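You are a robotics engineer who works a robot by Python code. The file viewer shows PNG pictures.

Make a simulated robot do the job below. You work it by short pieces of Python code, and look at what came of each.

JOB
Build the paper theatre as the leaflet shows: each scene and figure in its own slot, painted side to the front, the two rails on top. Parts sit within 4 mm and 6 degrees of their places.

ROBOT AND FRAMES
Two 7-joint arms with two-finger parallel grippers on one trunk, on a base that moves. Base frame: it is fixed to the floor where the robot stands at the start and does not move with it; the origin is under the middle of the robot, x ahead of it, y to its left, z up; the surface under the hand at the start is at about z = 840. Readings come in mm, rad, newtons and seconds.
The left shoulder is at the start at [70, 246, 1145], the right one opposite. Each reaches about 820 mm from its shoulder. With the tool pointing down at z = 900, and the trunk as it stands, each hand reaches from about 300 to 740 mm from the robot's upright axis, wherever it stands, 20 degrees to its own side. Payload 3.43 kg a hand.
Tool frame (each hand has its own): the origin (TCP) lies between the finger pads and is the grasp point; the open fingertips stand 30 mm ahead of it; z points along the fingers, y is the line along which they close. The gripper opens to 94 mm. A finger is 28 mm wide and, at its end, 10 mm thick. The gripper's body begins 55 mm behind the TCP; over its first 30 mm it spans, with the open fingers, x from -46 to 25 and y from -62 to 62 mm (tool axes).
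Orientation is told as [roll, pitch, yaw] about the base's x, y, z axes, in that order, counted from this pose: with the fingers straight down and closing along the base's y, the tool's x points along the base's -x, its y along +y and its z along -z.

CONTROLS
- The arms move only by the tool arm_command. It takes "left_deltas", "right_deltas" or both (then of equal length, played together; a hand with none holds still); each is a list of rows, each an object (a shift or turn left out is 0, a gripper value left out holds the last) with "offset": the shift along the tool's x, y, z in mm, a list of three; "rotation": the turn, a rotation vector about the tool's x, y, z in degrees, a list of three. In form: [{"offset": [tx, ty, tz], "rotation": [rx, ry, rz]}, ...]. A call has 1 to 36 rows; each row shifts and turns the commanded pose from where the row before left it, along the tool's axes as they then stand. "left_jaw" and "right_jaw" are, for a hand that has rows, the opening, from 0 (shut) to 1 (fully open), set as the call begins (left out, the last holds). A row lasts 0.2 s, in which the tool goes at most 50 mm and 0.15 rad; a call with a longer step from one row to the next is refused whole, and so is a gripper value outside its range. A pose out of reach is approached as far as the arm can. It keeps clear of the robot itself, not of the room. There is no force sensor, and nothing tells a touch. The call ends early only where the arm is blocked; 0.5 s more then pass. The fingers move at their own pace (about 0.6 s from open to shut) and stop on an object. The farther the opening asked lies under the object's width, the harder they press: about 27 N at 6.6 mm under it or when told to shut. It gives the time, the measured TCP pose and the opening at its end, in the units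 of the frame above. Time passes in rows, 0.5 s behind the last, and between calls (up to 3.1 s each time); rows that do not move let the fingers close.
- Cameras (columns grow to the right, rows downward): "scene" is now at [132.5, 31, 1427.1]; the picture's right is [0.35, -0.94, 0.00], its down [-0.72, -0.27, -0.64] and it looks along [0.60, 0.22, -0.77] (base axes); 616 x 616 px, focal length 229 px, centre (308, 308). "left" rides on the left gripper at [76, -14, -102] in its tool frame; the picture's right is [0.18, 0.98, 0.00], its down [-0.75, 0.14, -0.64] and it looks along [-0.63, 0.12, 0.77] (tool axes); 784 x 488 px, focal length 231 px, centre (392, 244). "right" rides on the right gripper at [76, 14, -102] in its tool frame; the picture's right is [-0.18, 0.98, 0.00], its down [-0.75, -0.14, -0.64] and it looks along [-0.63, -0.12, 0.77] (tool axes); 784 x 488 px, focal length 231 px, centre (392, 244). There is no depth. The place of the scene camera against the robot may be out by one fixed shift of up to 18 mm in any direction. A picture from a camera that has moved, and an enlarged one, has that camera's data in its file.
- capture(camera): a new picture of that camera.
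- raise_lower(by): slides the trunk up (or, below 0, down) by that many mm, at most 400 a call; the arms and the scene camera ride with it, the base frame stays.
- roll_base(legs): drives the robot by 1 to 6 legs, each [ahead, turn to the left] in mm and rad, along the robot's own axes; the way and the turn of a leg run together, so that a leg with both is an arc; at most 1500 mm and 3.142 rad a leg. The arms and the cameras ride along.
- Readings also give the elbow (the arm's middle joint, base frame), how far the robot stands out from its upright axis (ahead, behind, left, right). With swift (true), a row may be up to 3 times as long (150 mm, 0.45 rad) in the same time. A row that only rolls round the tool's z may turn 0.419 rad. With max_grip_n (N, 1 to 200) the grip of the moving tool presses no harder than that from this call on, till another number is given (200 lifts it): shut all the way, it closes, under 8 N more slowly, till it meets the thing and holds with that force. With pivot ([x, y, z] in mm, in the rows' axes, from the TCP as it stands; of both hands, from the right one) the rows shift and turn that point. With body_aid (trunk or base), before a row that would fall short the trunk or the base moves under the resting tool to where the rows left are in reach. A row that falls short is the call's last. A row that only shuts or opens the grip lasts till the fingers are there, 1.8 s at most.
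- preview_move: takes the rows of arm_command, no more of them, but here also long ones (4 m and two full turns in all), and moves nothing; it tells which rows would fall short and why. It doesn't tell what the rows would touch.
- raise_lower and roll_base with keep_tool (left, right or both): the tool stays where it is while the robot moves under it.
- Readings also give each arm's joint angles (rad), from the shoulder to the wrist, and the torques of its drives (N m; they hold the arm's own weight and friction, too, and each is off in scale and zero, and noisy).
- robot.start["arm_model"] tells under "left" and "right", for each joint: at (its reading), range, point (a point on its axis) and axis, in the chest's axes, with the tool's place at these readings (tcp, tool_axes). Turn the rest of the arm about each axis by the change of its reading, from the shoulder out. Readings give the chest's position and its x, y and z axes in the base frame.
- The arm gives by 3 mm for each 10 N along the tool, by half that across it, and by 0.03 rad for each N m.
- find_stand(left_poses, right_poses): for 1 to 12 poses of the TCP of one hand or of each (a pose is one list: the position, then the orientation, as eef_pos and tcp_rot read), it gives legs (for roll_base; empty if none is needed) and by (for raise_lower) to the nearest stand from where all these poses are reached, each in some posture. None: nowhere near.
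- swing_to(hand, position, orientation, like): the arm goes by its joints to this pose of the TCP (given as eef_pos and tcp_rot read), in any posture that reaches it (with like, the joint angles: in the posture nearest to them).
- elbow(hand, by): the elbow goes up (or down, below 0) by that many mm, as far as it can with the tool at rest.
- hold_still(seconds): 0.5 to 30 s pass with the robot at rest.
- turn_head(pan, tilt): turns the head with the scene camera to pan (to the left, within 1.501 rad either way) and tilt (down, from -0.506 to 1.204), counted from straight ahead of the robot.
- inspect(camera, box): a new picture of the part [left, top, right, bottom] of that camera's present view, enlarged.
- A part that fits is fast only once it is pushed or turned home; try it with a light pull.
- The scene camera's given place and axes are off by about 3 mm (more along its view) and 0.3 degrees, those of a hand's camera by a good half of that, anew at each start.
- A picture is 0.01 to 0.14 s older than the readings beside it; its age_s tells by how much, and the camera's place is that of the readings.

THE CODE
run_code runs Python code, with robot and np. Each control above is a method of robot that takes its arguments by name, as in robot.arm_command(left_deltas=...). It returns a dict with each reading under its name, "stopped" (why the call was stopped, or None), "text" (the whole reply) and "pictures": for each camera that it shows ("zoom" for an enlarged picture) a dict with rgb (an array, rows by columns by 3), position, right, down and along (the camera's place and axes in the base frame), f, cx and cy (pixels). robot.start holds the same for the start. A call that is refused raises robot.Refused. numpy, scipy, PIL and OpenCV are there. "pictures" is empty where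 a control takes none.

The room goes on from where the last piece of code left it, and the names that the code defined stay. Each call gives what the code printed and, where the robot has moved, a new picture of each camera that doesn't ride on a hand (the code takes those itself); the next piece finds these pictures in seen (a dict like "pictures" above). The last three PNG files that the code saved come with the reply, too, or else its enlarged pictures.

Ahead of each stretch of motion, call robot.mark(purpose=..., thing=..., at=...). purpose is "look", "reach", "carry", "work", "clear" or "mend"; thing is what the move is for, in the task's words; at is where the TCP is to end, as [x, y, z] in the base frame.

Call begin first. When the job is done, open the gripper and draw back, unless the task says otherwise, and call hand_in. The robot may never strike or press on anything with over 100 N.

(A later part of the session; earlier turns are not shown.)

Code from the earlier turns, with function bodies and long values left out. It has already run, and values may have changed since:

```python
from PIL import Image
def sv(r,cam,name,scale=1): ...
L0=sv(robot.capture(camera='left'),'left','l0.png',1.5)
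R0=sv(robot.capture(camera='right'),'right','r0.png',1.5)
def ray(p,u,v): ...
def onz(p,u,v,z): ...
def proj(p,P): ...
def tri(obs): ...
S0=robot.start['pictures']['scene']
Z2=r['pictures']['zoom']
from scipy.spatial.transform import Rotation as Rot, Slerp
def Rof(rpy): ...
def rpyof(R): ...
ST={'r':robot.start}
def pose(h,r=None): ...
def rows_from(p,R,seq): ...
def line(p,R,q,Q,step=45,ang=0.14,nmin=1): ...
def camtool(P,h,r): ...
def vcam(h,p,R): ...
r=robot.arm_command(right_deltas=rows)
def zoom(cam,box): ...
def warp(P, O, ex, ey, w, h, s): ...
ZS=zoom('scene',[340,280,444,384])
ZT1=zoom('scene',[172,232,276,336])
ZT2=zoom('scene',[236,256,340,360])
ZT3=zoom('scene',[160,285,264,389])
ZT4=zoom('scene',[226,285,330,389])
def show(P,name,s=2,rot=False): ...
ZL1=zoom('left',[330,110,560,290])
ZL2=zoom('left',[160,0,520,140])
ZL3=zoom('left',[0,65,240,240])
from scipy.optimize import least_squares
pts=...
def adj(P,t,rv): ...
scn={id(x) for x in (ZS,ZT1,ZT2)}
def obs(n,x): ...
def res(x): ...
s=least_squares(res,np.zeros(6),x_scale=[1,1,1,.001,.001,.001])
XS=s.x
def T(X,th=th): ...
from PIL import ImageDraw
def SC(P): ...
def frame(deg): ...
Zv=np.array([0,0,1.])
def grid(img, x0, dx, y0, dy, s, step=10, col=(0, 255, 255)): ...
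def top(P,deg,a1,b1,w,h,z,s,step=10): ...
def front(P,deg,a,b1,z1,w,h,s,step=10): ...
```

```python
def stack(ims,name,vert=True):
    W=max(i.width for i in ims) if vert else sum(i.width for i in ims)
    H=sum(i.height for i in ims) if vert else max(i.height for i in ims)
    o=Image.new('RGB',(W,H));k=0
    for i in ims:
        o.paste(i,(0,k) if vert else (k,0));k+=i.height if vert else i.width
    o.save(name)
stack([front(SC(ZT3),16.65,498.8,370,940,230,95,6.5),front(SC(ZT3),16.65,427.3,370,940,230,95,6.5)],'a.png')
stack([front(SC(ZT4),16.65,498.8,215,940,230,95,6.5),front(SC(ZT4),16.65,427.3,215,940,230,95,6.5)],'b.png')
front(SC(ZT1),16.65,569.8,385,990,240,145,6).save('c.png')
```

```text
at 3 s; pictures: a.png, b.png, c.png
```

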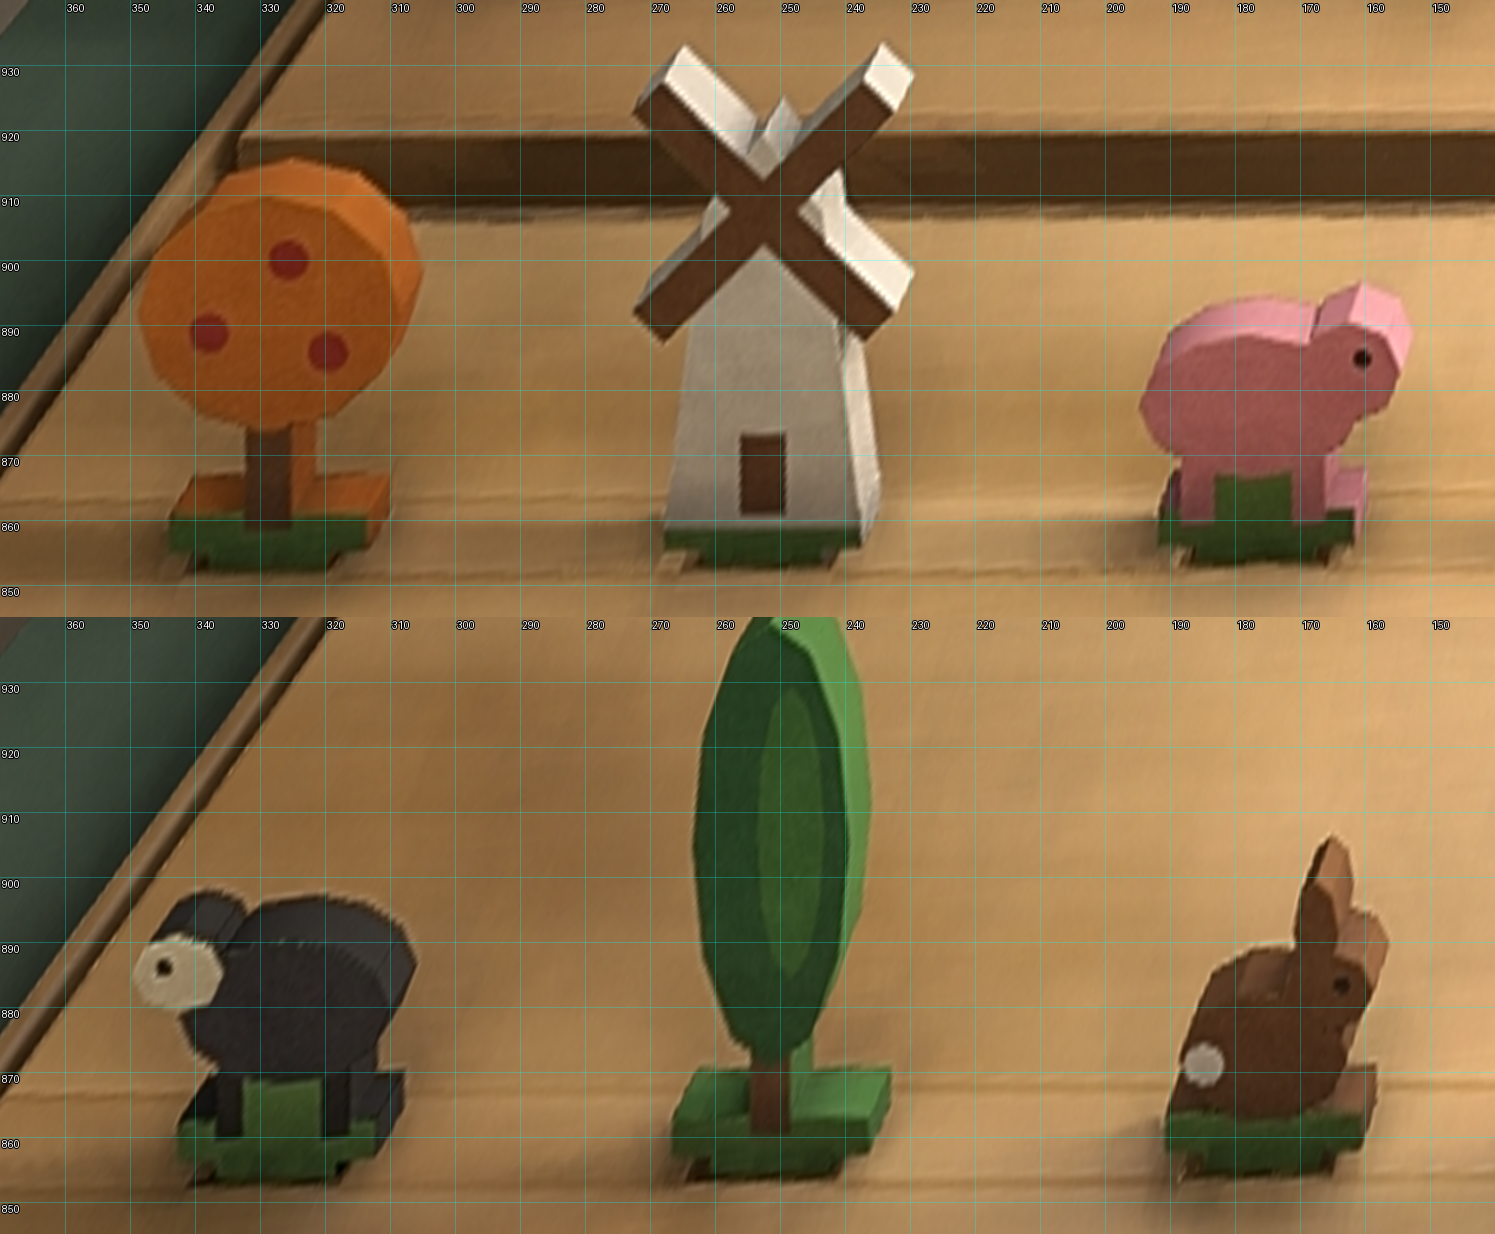

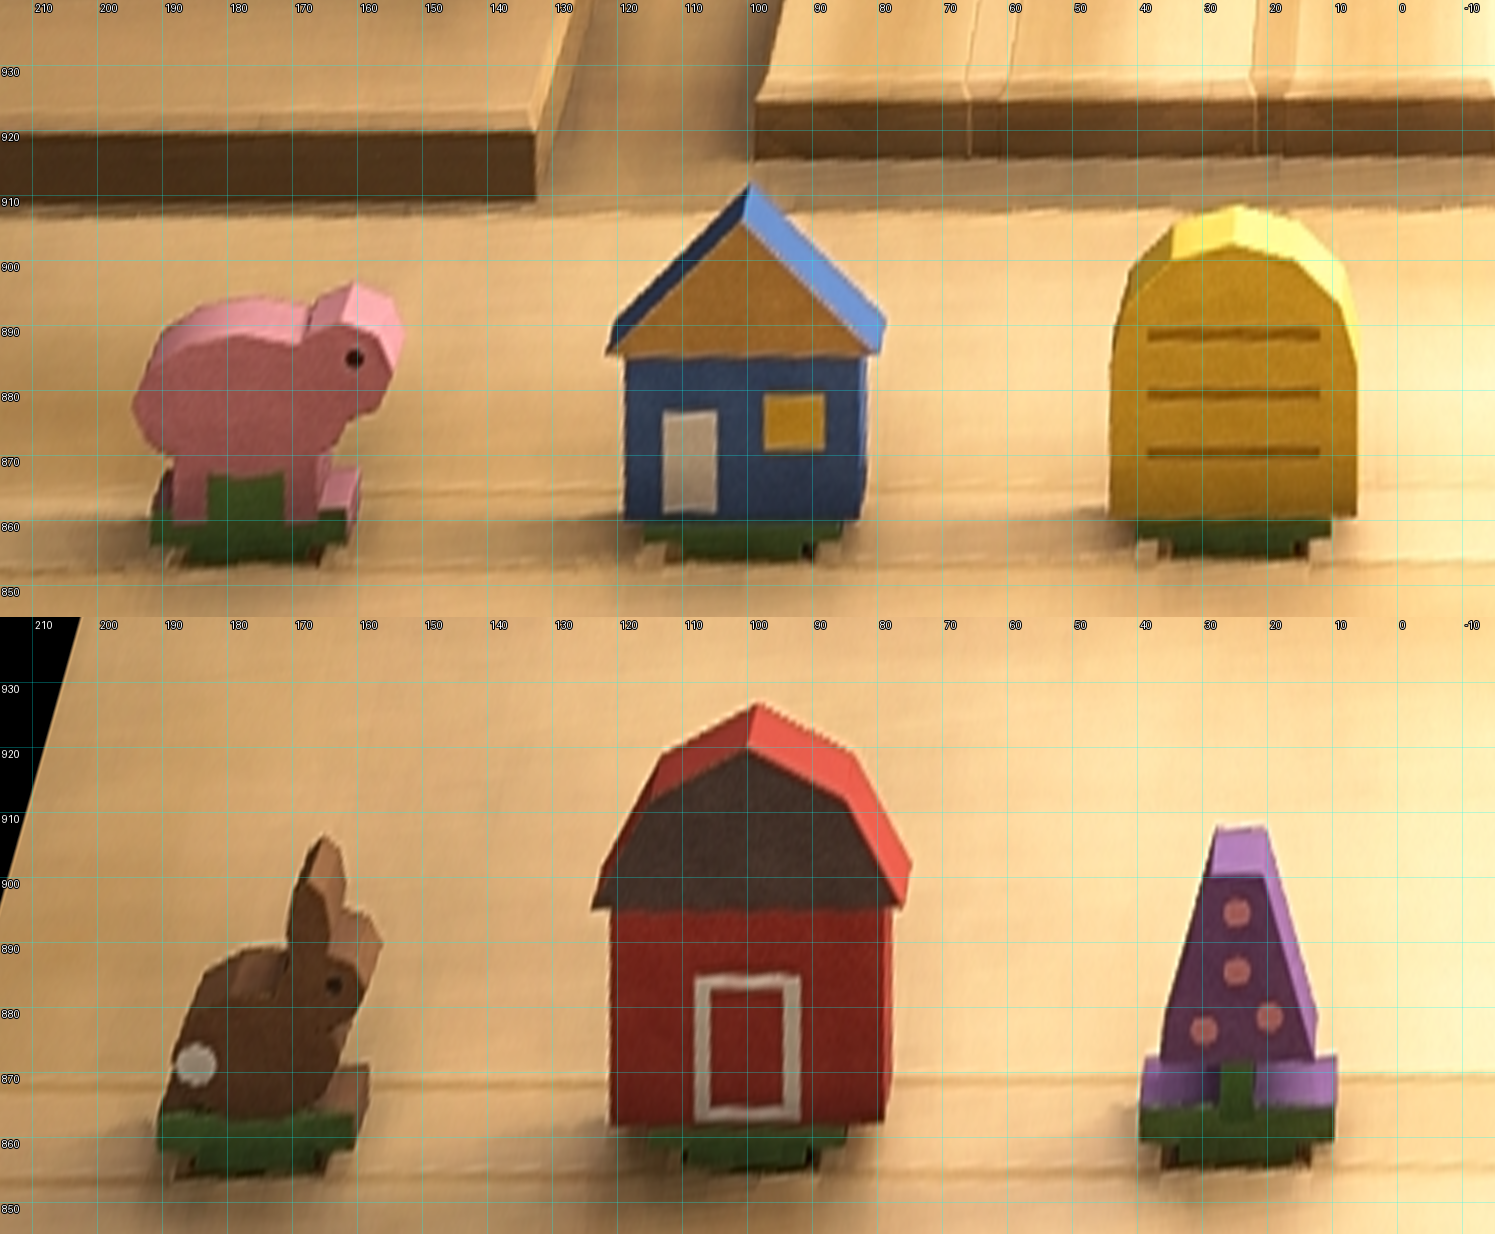

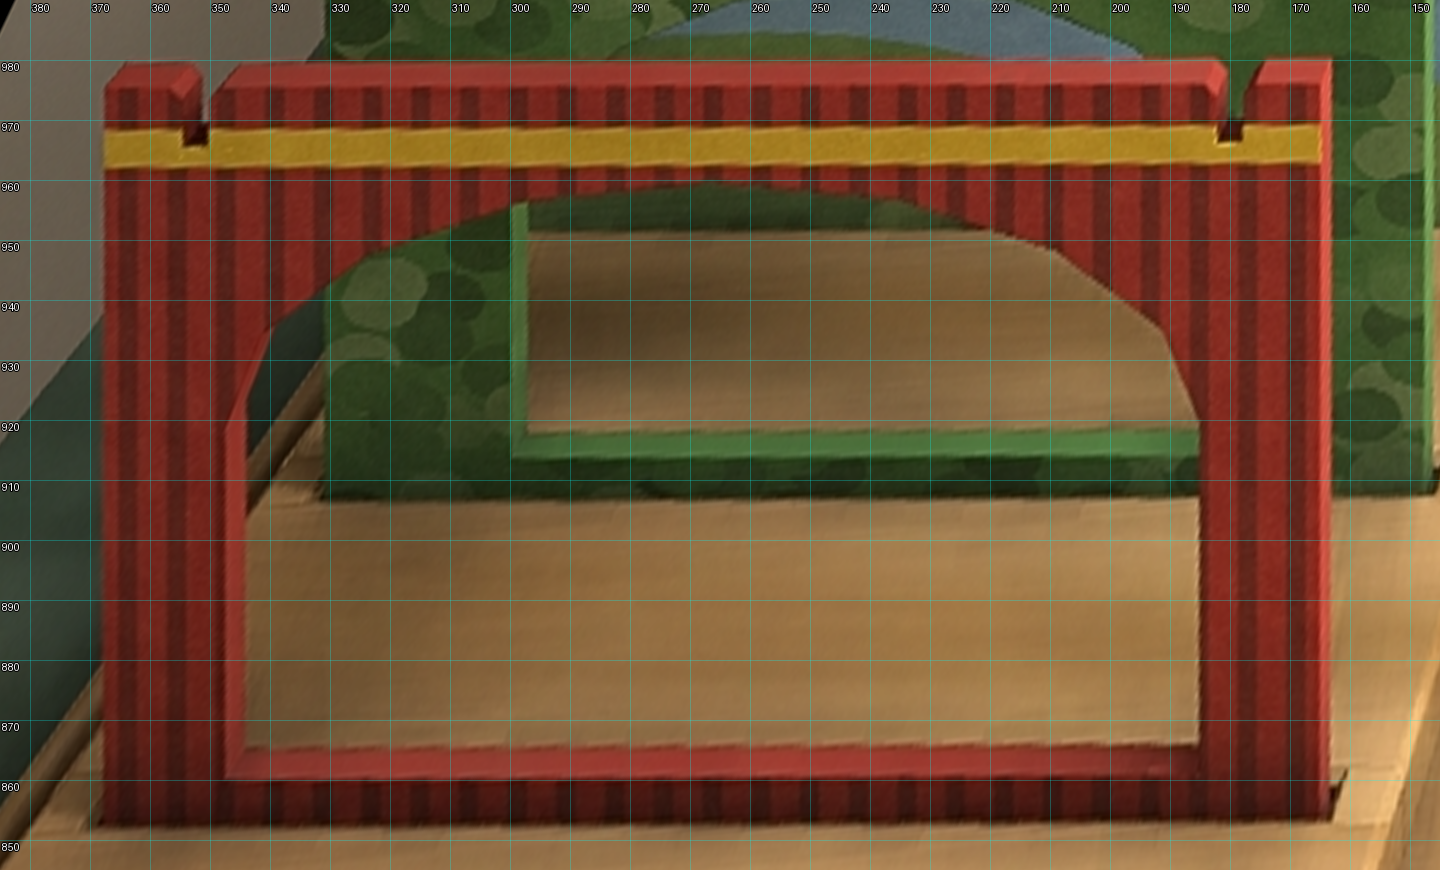

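```python
ZH=zoom('scene',[330,50,430,150])
ZR=zoom('right',[620,340,784,488])
show(ZH,'a.png',1.5);show(ZR,'b.png',1.5)
AM=robot.start['arm_model']
def fk(q,h='left',full=False):
    m=AM[h];Rr=np.eye(3);t=np.zeros(3);P=[];Ax=[]
    for i in range(7):
        a=np.array(m['axis'][i]);a=a/np.linalg.norm(a);c=np.array(m['point'][i])
        P.append(Rr@c+t);Ax.append(Rr@a)
        M=Rot.from_rotvec(a*(q[i]-m['at'][i])).as_matrix()
        t=t+Rr@(c-M@c);Rr=Rr@M
    p=Rr@np.array(m['tcp'])+t;R=Rr@np.array(m['tool_axes']).T
    return (p,R,np.array(P),np.array(Ax)) if full else (p,R)
print(fk(r['right_joint angles'],'right')[0]+r['chest position'],r['right_eef_pos'])
P=np.array(AM['left']['point']);print(np.linalg.norm(P[3]-P[1]),np.linalg.norm(P[5]-P[3]))
```

```text
[ 481.81 -531.34 1070.64] [483.0, -531.7, 1070.1]
291.0235385669001 335.7168002945339
at 3 s; pictures: a.png, b.png
```

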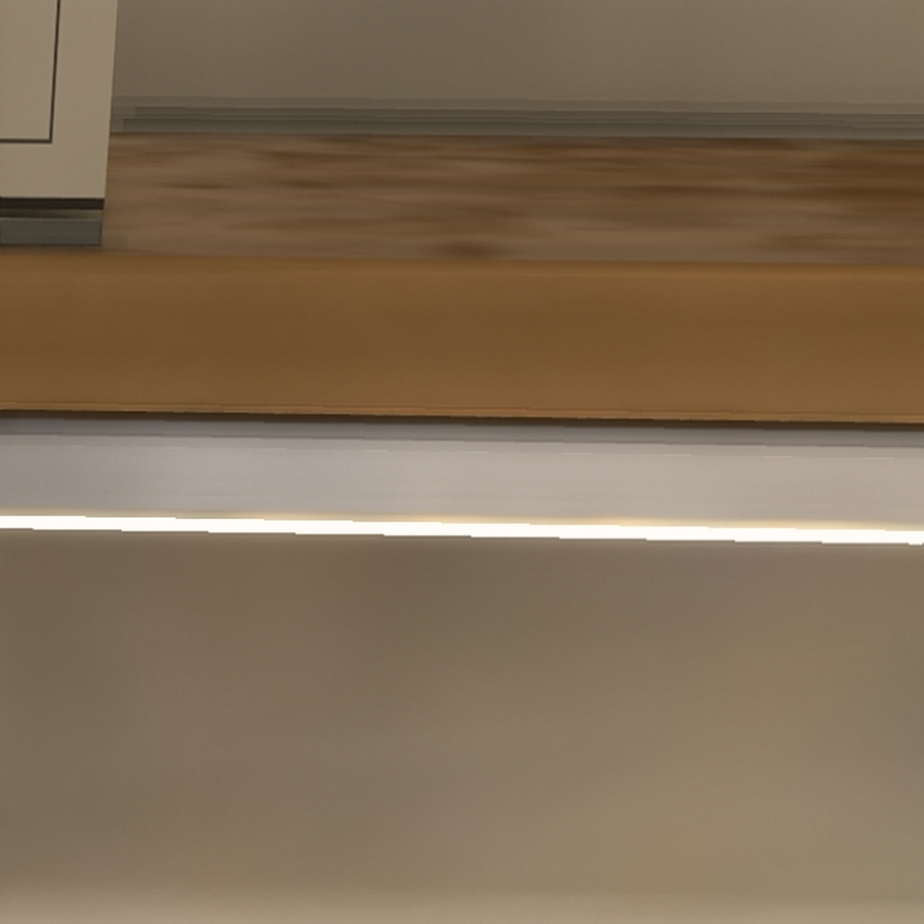

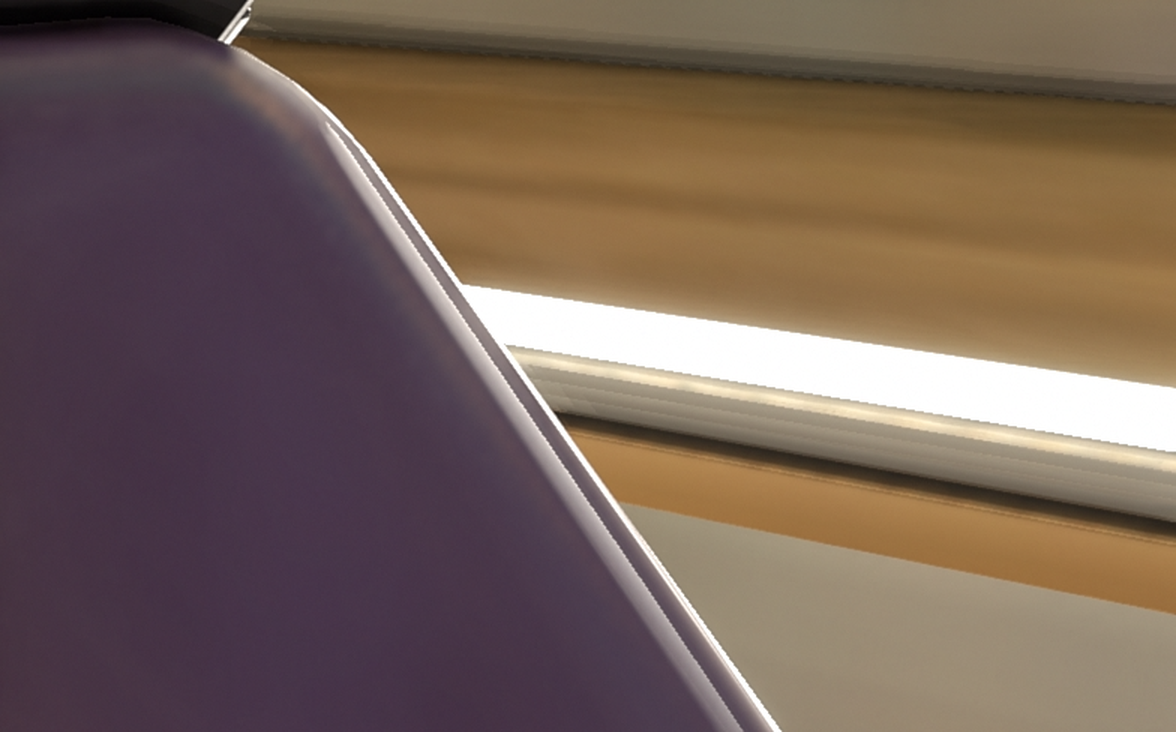

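```python
def az(o1,o2):
    ea,eb=frame(17.3);Ls=[]
    for P,u,v in (o1,o2):
        o,d=ray(P,u/1.5,v/1.5);Ls.append((np.array([o@ea,o[2]]),np.array([d@ea,d[2]])))
    t=np.linalg.solve(np.array([Ls[0][1],-Ls[1][1]]).T,Ls[1][0]-Ls[0][0]);return Ls[0][0]+t[0]*Ls[0][1]
print('front top',az((SC(ZH),460,258),(ZR,900,558)),'front bottom',az((SC(ZH),460,415),(ZR,900,484)),'led',az((SC(ZH),460,537),(ZR,900,400)))
RG=np.array(AM['left']['range'])
def ik(q,p,R,it=30):
    q=q.copy()
    for _ in range(it):
        p0,R0_,P,Ax=fk(q,full=True)
        e=np.r_[(p-p0)/300,Rot.from_matrix(R@R0_.T).as_rotvec()]
        J=np.vstack([np.cross(Ax,p0-P).T/300,Ax.T])
        mid=RG.mean(1);hw=(RG[:,1]-RG[:,0])/2
        w=1/(1+ (np.abs(q-mid)/hw)**8*10)
        Jw=J*w
        q=np.clip(q+w*(Jw.T@np.linalg.solve(Jw@Jw.T+1e-4*np.eye(6),e)),RG[:,0],RG[:,1])
        if np.linalg.norm(e)<1e-4:break
    return q,np.linalg.norm(e[:3])*300
def W(deg,a,b,z):
    ea,eb=frame(deg);return ea*a+eb*b+Zv*z
def Rz(d): return Rot.from_euler('z',d,degrees=True).as_matrix()
def ori(yaw,tilt=0): return Rof([0,-np.radians(tilt),np.radians(yaw)])
TD,SD=16.65,19.3
def sim(head,fwd,side,dz=0,verbose=False):
    Hm=Rz(head);c=Hm@np.array([fwd,0,0])+[0,0,1145+dz]
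    way=[('sky',W(TD,660,266,990),ori(TD+side)),('teal',W(TD,750,266,1030),ori(TD+side)),('mid',W(TD,700,30,1030),ori(TD+side)),('slot1',W(SD,620,-255,990),ori(SD+side)),('up',W(SD,560,-200,1050),ori(SD+side)),
     ('sheep',W(TD,415,328,900),ori(TD,30)),('purple',W(TD,415,25,900),ori(TD,30)),('mill',W(SD,585,-278,910),ori(SD,30)),('rab',W(SD,440,-322,900),ori(SD,30)),('rail',W(TD,660,25,890),ori(TD)),('rail2',W(SD,548,-340,1010),ori(SD))]
    q=np.array(robot.start['left_joint angles']);p,R=fk(q);out=[]
    for n,pp,RR in way:
        pc=Hm.T@(pp-c);Rc=Hm.T@RR
        for a,b in line(p,R,pc,Rc,60,0.2): q,err=ik(q,a,b)
        p,R=pc,Rc
        _,_,P,_=fk(q,full=True)
        out.append('%s %d'%(n,np.linalg.norm(pc-R[:,2]*190-P[1]))+('!' if err>1 else ''))
        if verbose: print(n,q,round(err,1),T(Hm@P[3]+c))
    print(head,fwd,side,out)
for head in (-15,-25,-35):
    for fwd in (0,60):
        sim(head,fwd,-90)
sim(-25,0,-90,verbose=True);sim(-25,0,90,verbose=True)
```

```text
front top [ 598.89 1380.73] front bottom [ 599.82 1362.89] led [ 607.18 1346.85]
-15 0 -90 ['sky 481', 'teal 573', 'mid 536', 'slot1 596', 'up 523', 'sheep 218!', 'purple 213!', 'mill 535', 'rab 514', 'rail 498', 'rail2 616']
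-15 60 -90 ['sky 439', 'teal 530', 'mid 479', 'slot1 537', 'up 465', 'sheep 218!', 'purple 162!', 'mill 480', 'rab 469', 'rail 440', 'rail2 561']
-25 0 -90 ['sky 463', 'teal 554', 'mid 501', 'slot1 553', 'up 480', 'sheep 231!', 'purple 173!', 'mill 491', 'rab 472', 'rail 462', 'rail2 572']
-25 60 -90 ['sky 434', 'teal 522', 'mid 450', 'slot1 493', 'up 421', 'sheep 251!', 'purple 123!', 'mill 433!', 'rab 423!', 'rail 411', 'rail2 513']
-35 0 -90 ['sky 457', 'teal 545', 'mid 474', 'slot1 511', 'up 439', 'sheep 257', 'purple 137!', 'mill 447', 'rab 429', 'rail 434', 'rail2 528']
-35 60 -90 ['sky 443', 'teal 527', 'mid 433', 'slot1 453', 'up 382', 'sheep 292!', 'purple 96!', 'mill 388', 'rab 375', 'rail 392', 'rail2 469']
sky [ 2.91  0.57 -0.88  1.67  0.08 -1.04 -1.43] 0.0 [ 387.18  216.73 1366.91]
teal [ 2.89  0.92 -0.5   1.16 -0.19 -1.5  -1.06] 0.0 [ 426.54  267.61 1298.01]
mid [ 2.7   0.85  0.09  1.48 -0.42 -1.48 -0.43] 0.0 [ 443.68  220.29 1307.04]
slot1 [ 2.23  0.25  0.34  1.17 -0.08 -1.35 -0.2 ] 0.0 [ 437.17   17.41 1295.28]
up [ 2.58  0.35  0.31  1.59 -0.14 -1.32 -0.1 ] 0.0 [ 404.33   86.65 1362.83]
sheep [ 0.68  2.57  1.16  2.51 -2.86 -0.13  1.6 ] 84.4 [ 225.7   371.57 1314.48]
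purple [ 2.5   2.33  0.06  2.51 -2.06 -2.41  2.28] 116.6 [289.52 355.79 969.7 ]
mill [ 0.74  0.27  2.57  1.53 -2.16 -2.37  2.07] 0.0 [413.08  39.56 952.02]
rab [ 0.54 -0.11  2.55  1.63 -2.35 -2.66  2.31] 0.0 [310.32 -13.83 912.96]
rail [ 0.57  1.27  2.57  1.68 -1.17 -1.97  1.64] 0.0 [ 456.57  284.17 1072.6 ]
rail2 [ 1.24  0.16  2.47  1.03 -1.19 -2.74  2.47] 0.0 [ 443.73  -32.74 1072.21]
-25 0 -90 ['sky 463', 'teal 554', 'mid 501', 'slot1 553', 'up 480', 'sheep 231!', 'purple 173!', 'mill 491', 'rab 472', 'rail 462', 'rail2 572']
sky [ 2.84  0.52 -0.91  1.67  0.2  -1.03  1.62] 0.0 [ 392.8   196.14 1369.15]
teal [ 2.81  0.83 -0.58  1.16 -0.03 -1.44  1.97] 0.0 [ 430.12  244.49 1310.83]
mid [ 2.68  0.56 -0.18  1.48 -0.09 -1.29  2.43] 0.0 [ 423.79  162.45 1348.43]
slot1 [ 2.26 -0.07 -0.11  1.17  0.51 -1.29  2.62] 0.0 [ 384.07  -40.9  1306.21]
up [ 2.63 -0.07 -0.07  1.59  0.45 -1.23  2.6 ] 0.0 [ 328.05    8.01 1382.39]
sheep [ 2.93  0.48 -1.71  2.51  2.11 -0.84 -2.56] 37.4 [ 359.07  222.45 1383.83]
purple [ 2.97 -0.4   0.19  2.51  2.86 -0.27 -1.67] 175.5 [ 193.03   -2.52 1400.39]
mill [ 2.28 -0.34 -0.02  1.54  2.54  0.57 -1.85] 0.0 [ 319.85  -88.88 1300.17]
rab [ 2.36 -0.4   0.36  1.63  2.1   0.8  -1.38] 0.0 [ 286.2   -93.5  1311.59]
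rail [ 2.46  0.52 -0.22  1.68  2.56  0.81 -2.85] 0.0 [ 450.36  124.39 1319.19]
rail2 [ 2.23 -0.14  0.13  1.03  2.72  1.41 -2.57] 0.0 [ 368.64  -62.06 1296.64]
-25 0 90 ['sky 463', 'teal 554', 'mid 501', 'slot1 553', 'up 480', 'sheep 231!', 'purple 173!', 'mill 491', 'rab 472', 'rail 462', 'rail2 572']
at 3 s; pictures: none, as the robot has not moved
```

```python
q0=np.array(robot.start['left_joint angles'])
for q4 in (0.035,0.3,0.5,0.8,2.0,2.2,2.4,2.513):
    q=q0.copy();q[3]=q4;_,_,P,Ax=fk(q,full=True);print(q4,np.linalg.norm(P[5]-P[1]).round(),end='; ')
print()
TH=22
def keyposes(side=-90):
    k=[('sky',W(TD,662,266,990),ori(TD+side)),('teal',W(TD,752,266,1030),ori(TD+side)),('slot1',W(SD,620,-255,1010),ori(SD+side)),('slot5',W(SD,476,-255,990),ori(SD+side))]
    for n,a,b in [('sheep',429,328),('poplar',429,252),('rabbit',429,176),('barn',429,100),('purple',429,25),('orange',501,328),('hay',501,25)]:
        k.append((n,W(TD,a-10,b,935),ori(TD,TH)))
    k+= [('mill',W(SD,590,-278,915),ori(SD,TH)),('rab',W(SD,445,-322,900),ori(SD,TH)),('rail',W(TD,660,25,890),ori(TD,10)),('rail2',W(SD,548,-340,1010),ori(SD,10))]
    return k
def dists(cx,cy,head,dz):
    Hm=Rz(head);sh=np.array([cx,cy,1145+dz])+Hm@np.array([70,246,0])
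    return {n:int(np.linalg.norm(p-R[:,2]*190-sh)) for n,p,R in keyposes()},T(sh,np.radians(TD))
for way,head,dz in [(0,-10,110),(0,-15,110),(-40,-20,110),(-60,-30,110),(-80,-40,110),(-100,-50,110),(-60,-30,60)]:
    m=np.radians(head/2);k=np.sin(m)/m
    print(way,head,dz,*dists(way*k*np.cos(m),way*k*np.sin(m),head,dz))
print(robot.find_stand(left_poses=[list(map(float,np.r_[p,rpyof(R)])) for n,p,R in keyposes() if n not in('poplar','orange','slot5')]))
```

```text
0.035 625.0; 0.3 626.0; 0.5 619.0; 0.8 598.0; 2.0 389.0; 2.2 338.0; 2.4 284.0; 2.513 253.0; 
0 -10 110 {'sky': 500, 'teal': 585, 'slot1': 620, 'slot5': 530, 'sheep': 265, 'poplar': 235, 'rabbit': 226, 'barn': 243, 'purple': 279, 'orange': 318, 'hay': 329, 'mill': 592, 'rab': 566, 'rail': 514, 'rail2': 620} [ 172.9   188.47 1255.  ]
0 -15 110 {'sky': 488, 'teal': 572, 'slot1': 598, 'slot5': 509, 'sheep': 264, 'poplar': 228, 'rabbit': 214, 'barn': 226, 'purple': 260, 'orange': 313, 'hay': 309, 'mill': 570, 'rab': 547, 'rail': 495, 'rail2': 598} [ 188.67  172.68 1255.  ]
-40 -20 110 {'sky': 508, 'teal': 592, 'slot1': 614, 'slot5': 522, 'sheep': 277, 'poplar': 243, 'rabbit': 230, 'barn': 242, 'purple': 274, 'orange': 329, 'hay': 326, 'mill': 584, 'rab': 555, 'rail': 514, 'rail2': 611} [ 167.44  173.43 1255.  ]
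-60 -30 110 {'sky': 505, 'teal': 588, 'slot1': 592, 'slot5': 498, 'sheep': 286, 'poplar': 246, 'rabbit': 225, 'barn': 229, 'purple': 255, 'orange': 334, 'hay': 308, 'mill': 561, 'rab': 531, 'rail': 500, 'rail2': 587} [ 176.44  149.09 1255.  ]
-80 -40 110 {'sky': 507, 'teal': 589, 'slot1': 572, 'slot5': 475, 'sheep': 300, 'poplar': 254, 'rabbit': 226, 'barn': 221, 'purple': 241, 'orange': 345, 'hay': 295, 'mill': 540, 'rab': 507, 'rail': 490, 'rail2': 564} [ 181.09  123.56 1255.  ]
-100 -50 110 {'sky': 514, 'teal': 596, 'slot1': 556, 'slot5': 456, 'sheep': 318, 'poplar': 268, 'rabbit': 233, 'barn': 220, 'purple': 231, 'orange': 361, 'hay': 287, 'mill': 522, 'rab': 486, 'rail': 485, 'rail2': 544} [ 181.22   97.6  1255.  ]
-60 -30 60 {'sky': 500, 'teal': 587, 'slot1': 589, 'slot5': 492, 'sheep': 264, 'poplar': 220, 'rabbit': 197, 'barn': 201, 'purple': 231, 'orange': 316, 'hay': 288, 'mill': 548, 'rab': 516, 'rail': 484, 'rail2': 584} [ 176.44  149.09 1205.  ]
{'stopped': None, 'text': 'legs: None\nby: None', 'legs': None, 'by': None, 'pictures': {}}
at 3 s; pictures: scene
```

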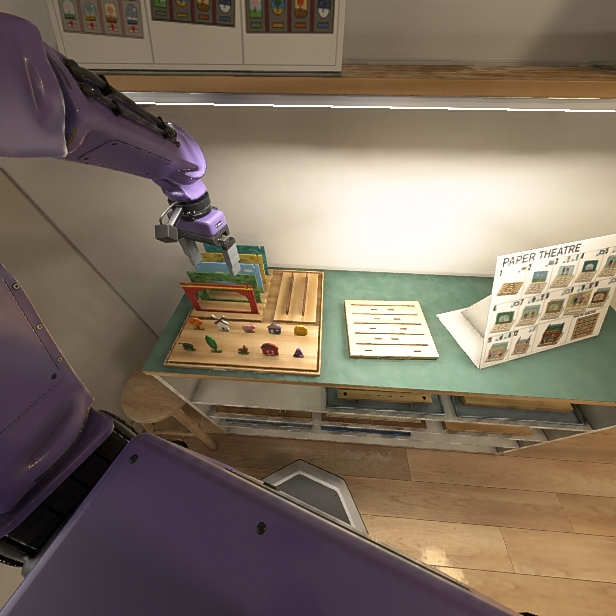

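```python
X,e_=tri([(SC(S0),300,459),(R0,545/1.5,66/1.5)]);print('nose',X,e_)
X,e_=tri([(SC(S0),343,476),(R0,468/1.5,2/1.5)]);print('nose2',X,e_)
print('outline',[onz(SC(S0),u,v,X[2]).round() for u,v in [(262,479),(300,459),(343,476),(367,533)]])
print('cab foot',[T(onz(SC(S0),u,v,0),np.radians(TD)).round() for u,v in [(222,434),(400,446),(540,457)]],[T(onz(R0,u/1.5,v/1.5,0),np.radians(TD)).round() for u,v in [(500,190),(700,78)]])
print('table edge',[T(onz(SC(S0),u,v,840),np.radians(TD)).round() for u,v in [(143,371),(610,397)]])
print('furniture right',onz(R0,115/1.5,318/1.5,0),onz(R0,0,245/1.5,0),onz(R0,0,0,0))
ZB=zoom('scene',[200,390,426,616]);show(ZB,'a.png',1.5)
```

```text
nose [225.35   9.04 985.56] [38.6, 139.9]
nose2 [209.6  -65.28 819.05] [13.7, 29.0]
outline [array([131., 120., 819.]), array([193.,  58., 819.]), array([197., -39., 819.]), array([ 129., -104.,  819.])]
cab foot [array([373., 472.,   0.]), array([ 386., -501.,    0.]), array([  388., -1224.,     0.])] [array([ 384., -466.,    0.]), array([407., 172.,   0.])]
table edge [array([367., 440., 840.]), array([ 385., -762.,  840.])]
furniture right [  663.27 -2031.66     0.  ] [  344.29 -2113.05     0.  ] [ -116.92 -1367.44     0.  ]
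at 3 s; pictures: a.png
```

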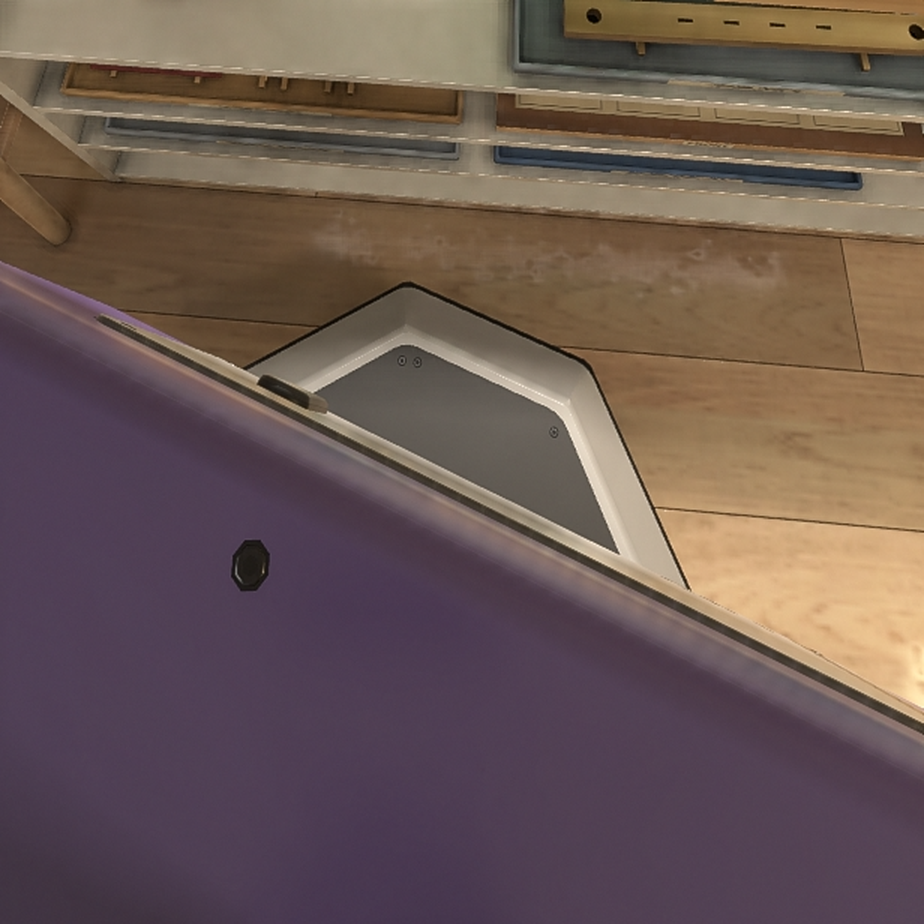

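```python
def path(p,R,wps,step=45,ang=0.14,nmin=2,blend=0,ease=True):
    # wps: list of (position, rotation); rounded corners, eased ends
    P=[np.array(p,float)]+[np.array(w[0],float) for w in wps];Rs=[R]+[w[1] for w in wps]
    pos=[P[0]];rot=[Rs[0]]
    for i in range(len(wps)):
        for a,b in line(P[i],Rs[i],P[i+1],Rs[i+1],1.0,0.004): pos.append(a);rot.append(b)
    pos=np.array(pos);rv=Rot.from_matrix(np.array([Rs[0].T@x for x in rot])).as_rotvec()
    if blend:
        k=int(blend);n=len(pos);ps=pos.copy();rs=rv.copy()
        for i in range(n):
            h=min(k,i,n-1-i);ps[i]=pos[i-h:i+h+1].mean(0);rs[i]=rv[i-h:i+h+1].mean(0)
        pos,rv=ps,rs
    Rr=Rot.from_rotvec(rv)
    c=np.maximum(np.linalg.norm(np.diff(pos,axis=0),axis=1)/step,(Rr[:-1].inv()*Rr[1:]).magnitude()/ang)
    s=np.r_[0,np.cumsum(c)];tot=s[-1]
    if ease:
        n=int(max(nmin,np.ceil(tot+1.0)));w=np.ones(n);w[0]=0.6;w[-1]=0.4
    else:
        n=int(max(nmin,np.ceil(tot)));w=np.ones(n)
    ts=np.cumsum(w)/w.sum()*tot
    return [(np.array([np.interp(t,s,pos[:,j]) for j in range(3)]),Rs[0]@Rot.from_rotvec([np.interp(t,s,rv[:,j]) for j in range(3)]).as_matrix()) for t in ts]
CMD={}
def perr(q,Q,r=None):
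    p,R=pose('left',r);return p-q,Rot.from_matrix(R@Q.T).as_rotvec(degrees=True)
def play(seq,jaw=None,base=None,check=True,**kw):
    p,R=base or pose('left')
    rows=rows_from(p,R,seq)
    if check:
        t=robot.preview_move(left_deltas=rows)['text']
        if not t.startswith('every'): print('NOT MOVED:',t);return None
    if jaw is not None: kw['left_jaw']=float(jaw/94.4)
    r=robot.arm_command(left_deltas=rows,**kw);ST['r']=r;CMD['left']=seq[-1]
    dp,dr=perr(*seq[-1])
    print('rows',len(rows),'stopped',r['stopped'],'err',dp,dr,'gap',r['left_finger_gap'],'q',np.array(r['left_joint angles']),'elbow',r['left_elbow'],'t',r['clock'])
    return r
hov=W(TD,663,266,1040)
robot.mark(purpose='reach',thing='sky scene',at=list(map(float,W(TD,663,266,990))))
r=play(path(*pose('left'),[(hov,ori(TD-90))]),jaw=26)
print(r['text'])
L1=robot.capture(camera='left')['pictures']['left'];show(L1,'a.png',2)
```

```text
rows 11 stopped None err [-3.19 -0.31 -0.8 ] [ 0.02  0.13 -0.22] gap 26.0 q [ 2.51  0.41 -0.12  1.3   0.11 -1.36 -1.13] elbow [251.5, 364.4, 1340.6] t 5.9
clock: 5.9
left_eef_pos: [555.8, 444.5, 1039.2]
left_tcp_rot: [-0.002, 0.001, -1.284]
left_finger_gap: 26.0
left_joint angles: [2.508, 0.407, -0.119, 1.304, 0.11, -1.36, -1.131]
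left_joint torques: [17.89, -3.95, 1.63, -5.51, -0.15, 0.13, 0.08]
left_elbow: [251.5, 364.4, 1340.6]
right_eef_pos: [482.5, -532.7, 1070.3]
right_tcp_rot: [0.007, -0.9, -0.107]
right_finger_gap: 94.2
right_joint angles: [1.21, 1.943, 1.972, 2.032, 1.243, 0.81, -3.014]
right_joint torques: [4.83, 5.15, 8.24, -0.95, -0.17, -0.43, -0.21]
right_elbow: [-0.4, -526.5, 1184.2]
left joints allow a turn about the tool's z of: [2.443, -4.538]
trunk travel left (down, up): [-725.0, 115.0]
robot x, y, heading: [-0.2, 0.7, 0.002]
stands out: [610.0, 272.0, 542.0, 595.0]
chest position: [-1.3, -1.0, 1143.9]
chest axes: [[1.0, 0.0, 0.0001], [0.0, 1.0, 0.0002], [-0.0001, -0.0002, 1.0]]
head pan, tilt: [0.36, 0.881]
at 6 s; pictures: scene, a.png
```

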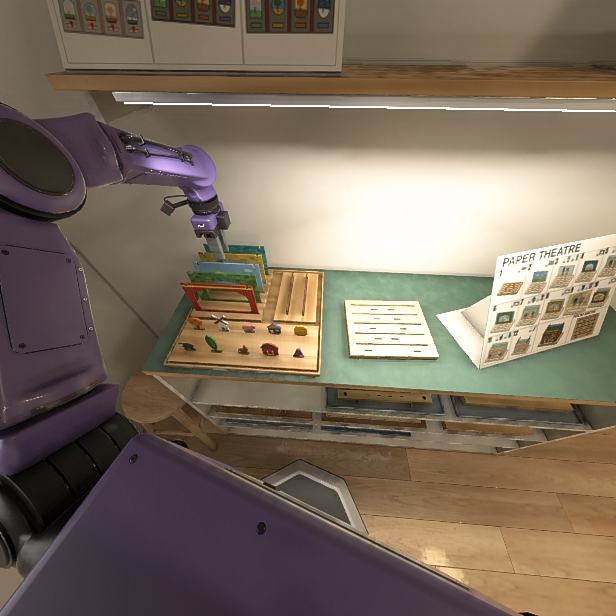

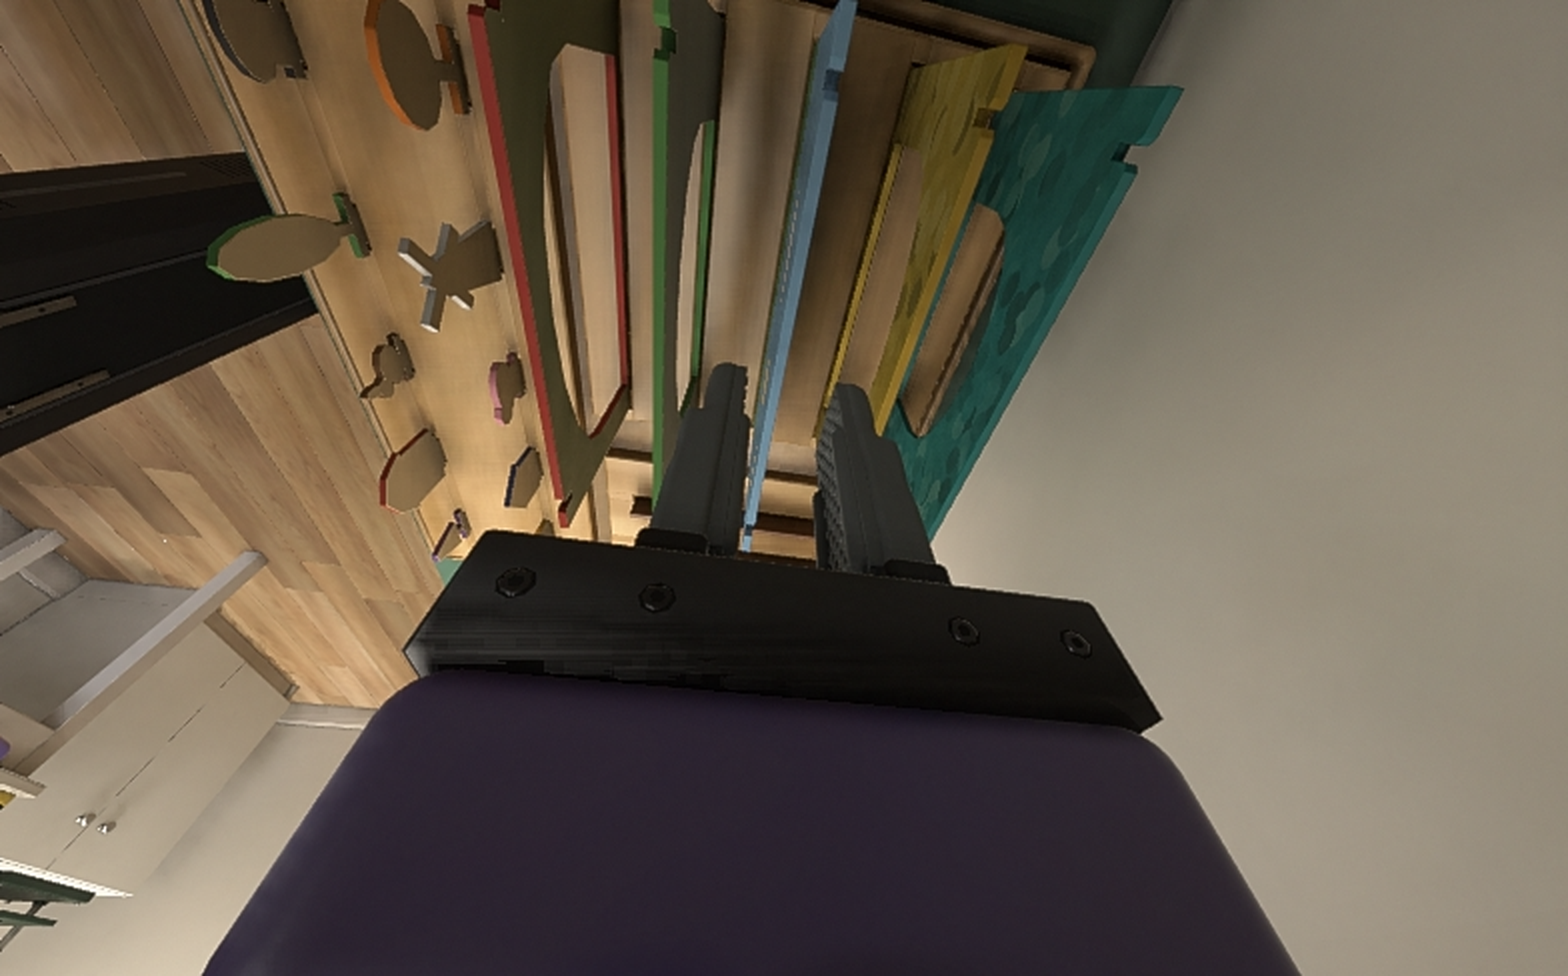

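```python
def tag(P,r=None):
    P['tool']=pose('left',r);return P
for P in (ZL1,ZL2,ZL3,Z2,L0): P['tool']=pose('left',robot.start)
ZL4=tag(zoom('left',[320,0,610,180]))
ZL5=tag(zoom('left',[250,150,490,300]))
ZL6=tag(zoom('left',[80,0,350,280]))
ZT5=zoom('scene',[172,222,276,326])
show(ZL4,'a.png');show(ZL5,'b.png');show(ZT5,'c.png')
```

```text
at 6 s; pictures: a.png, b.png, c.png
```

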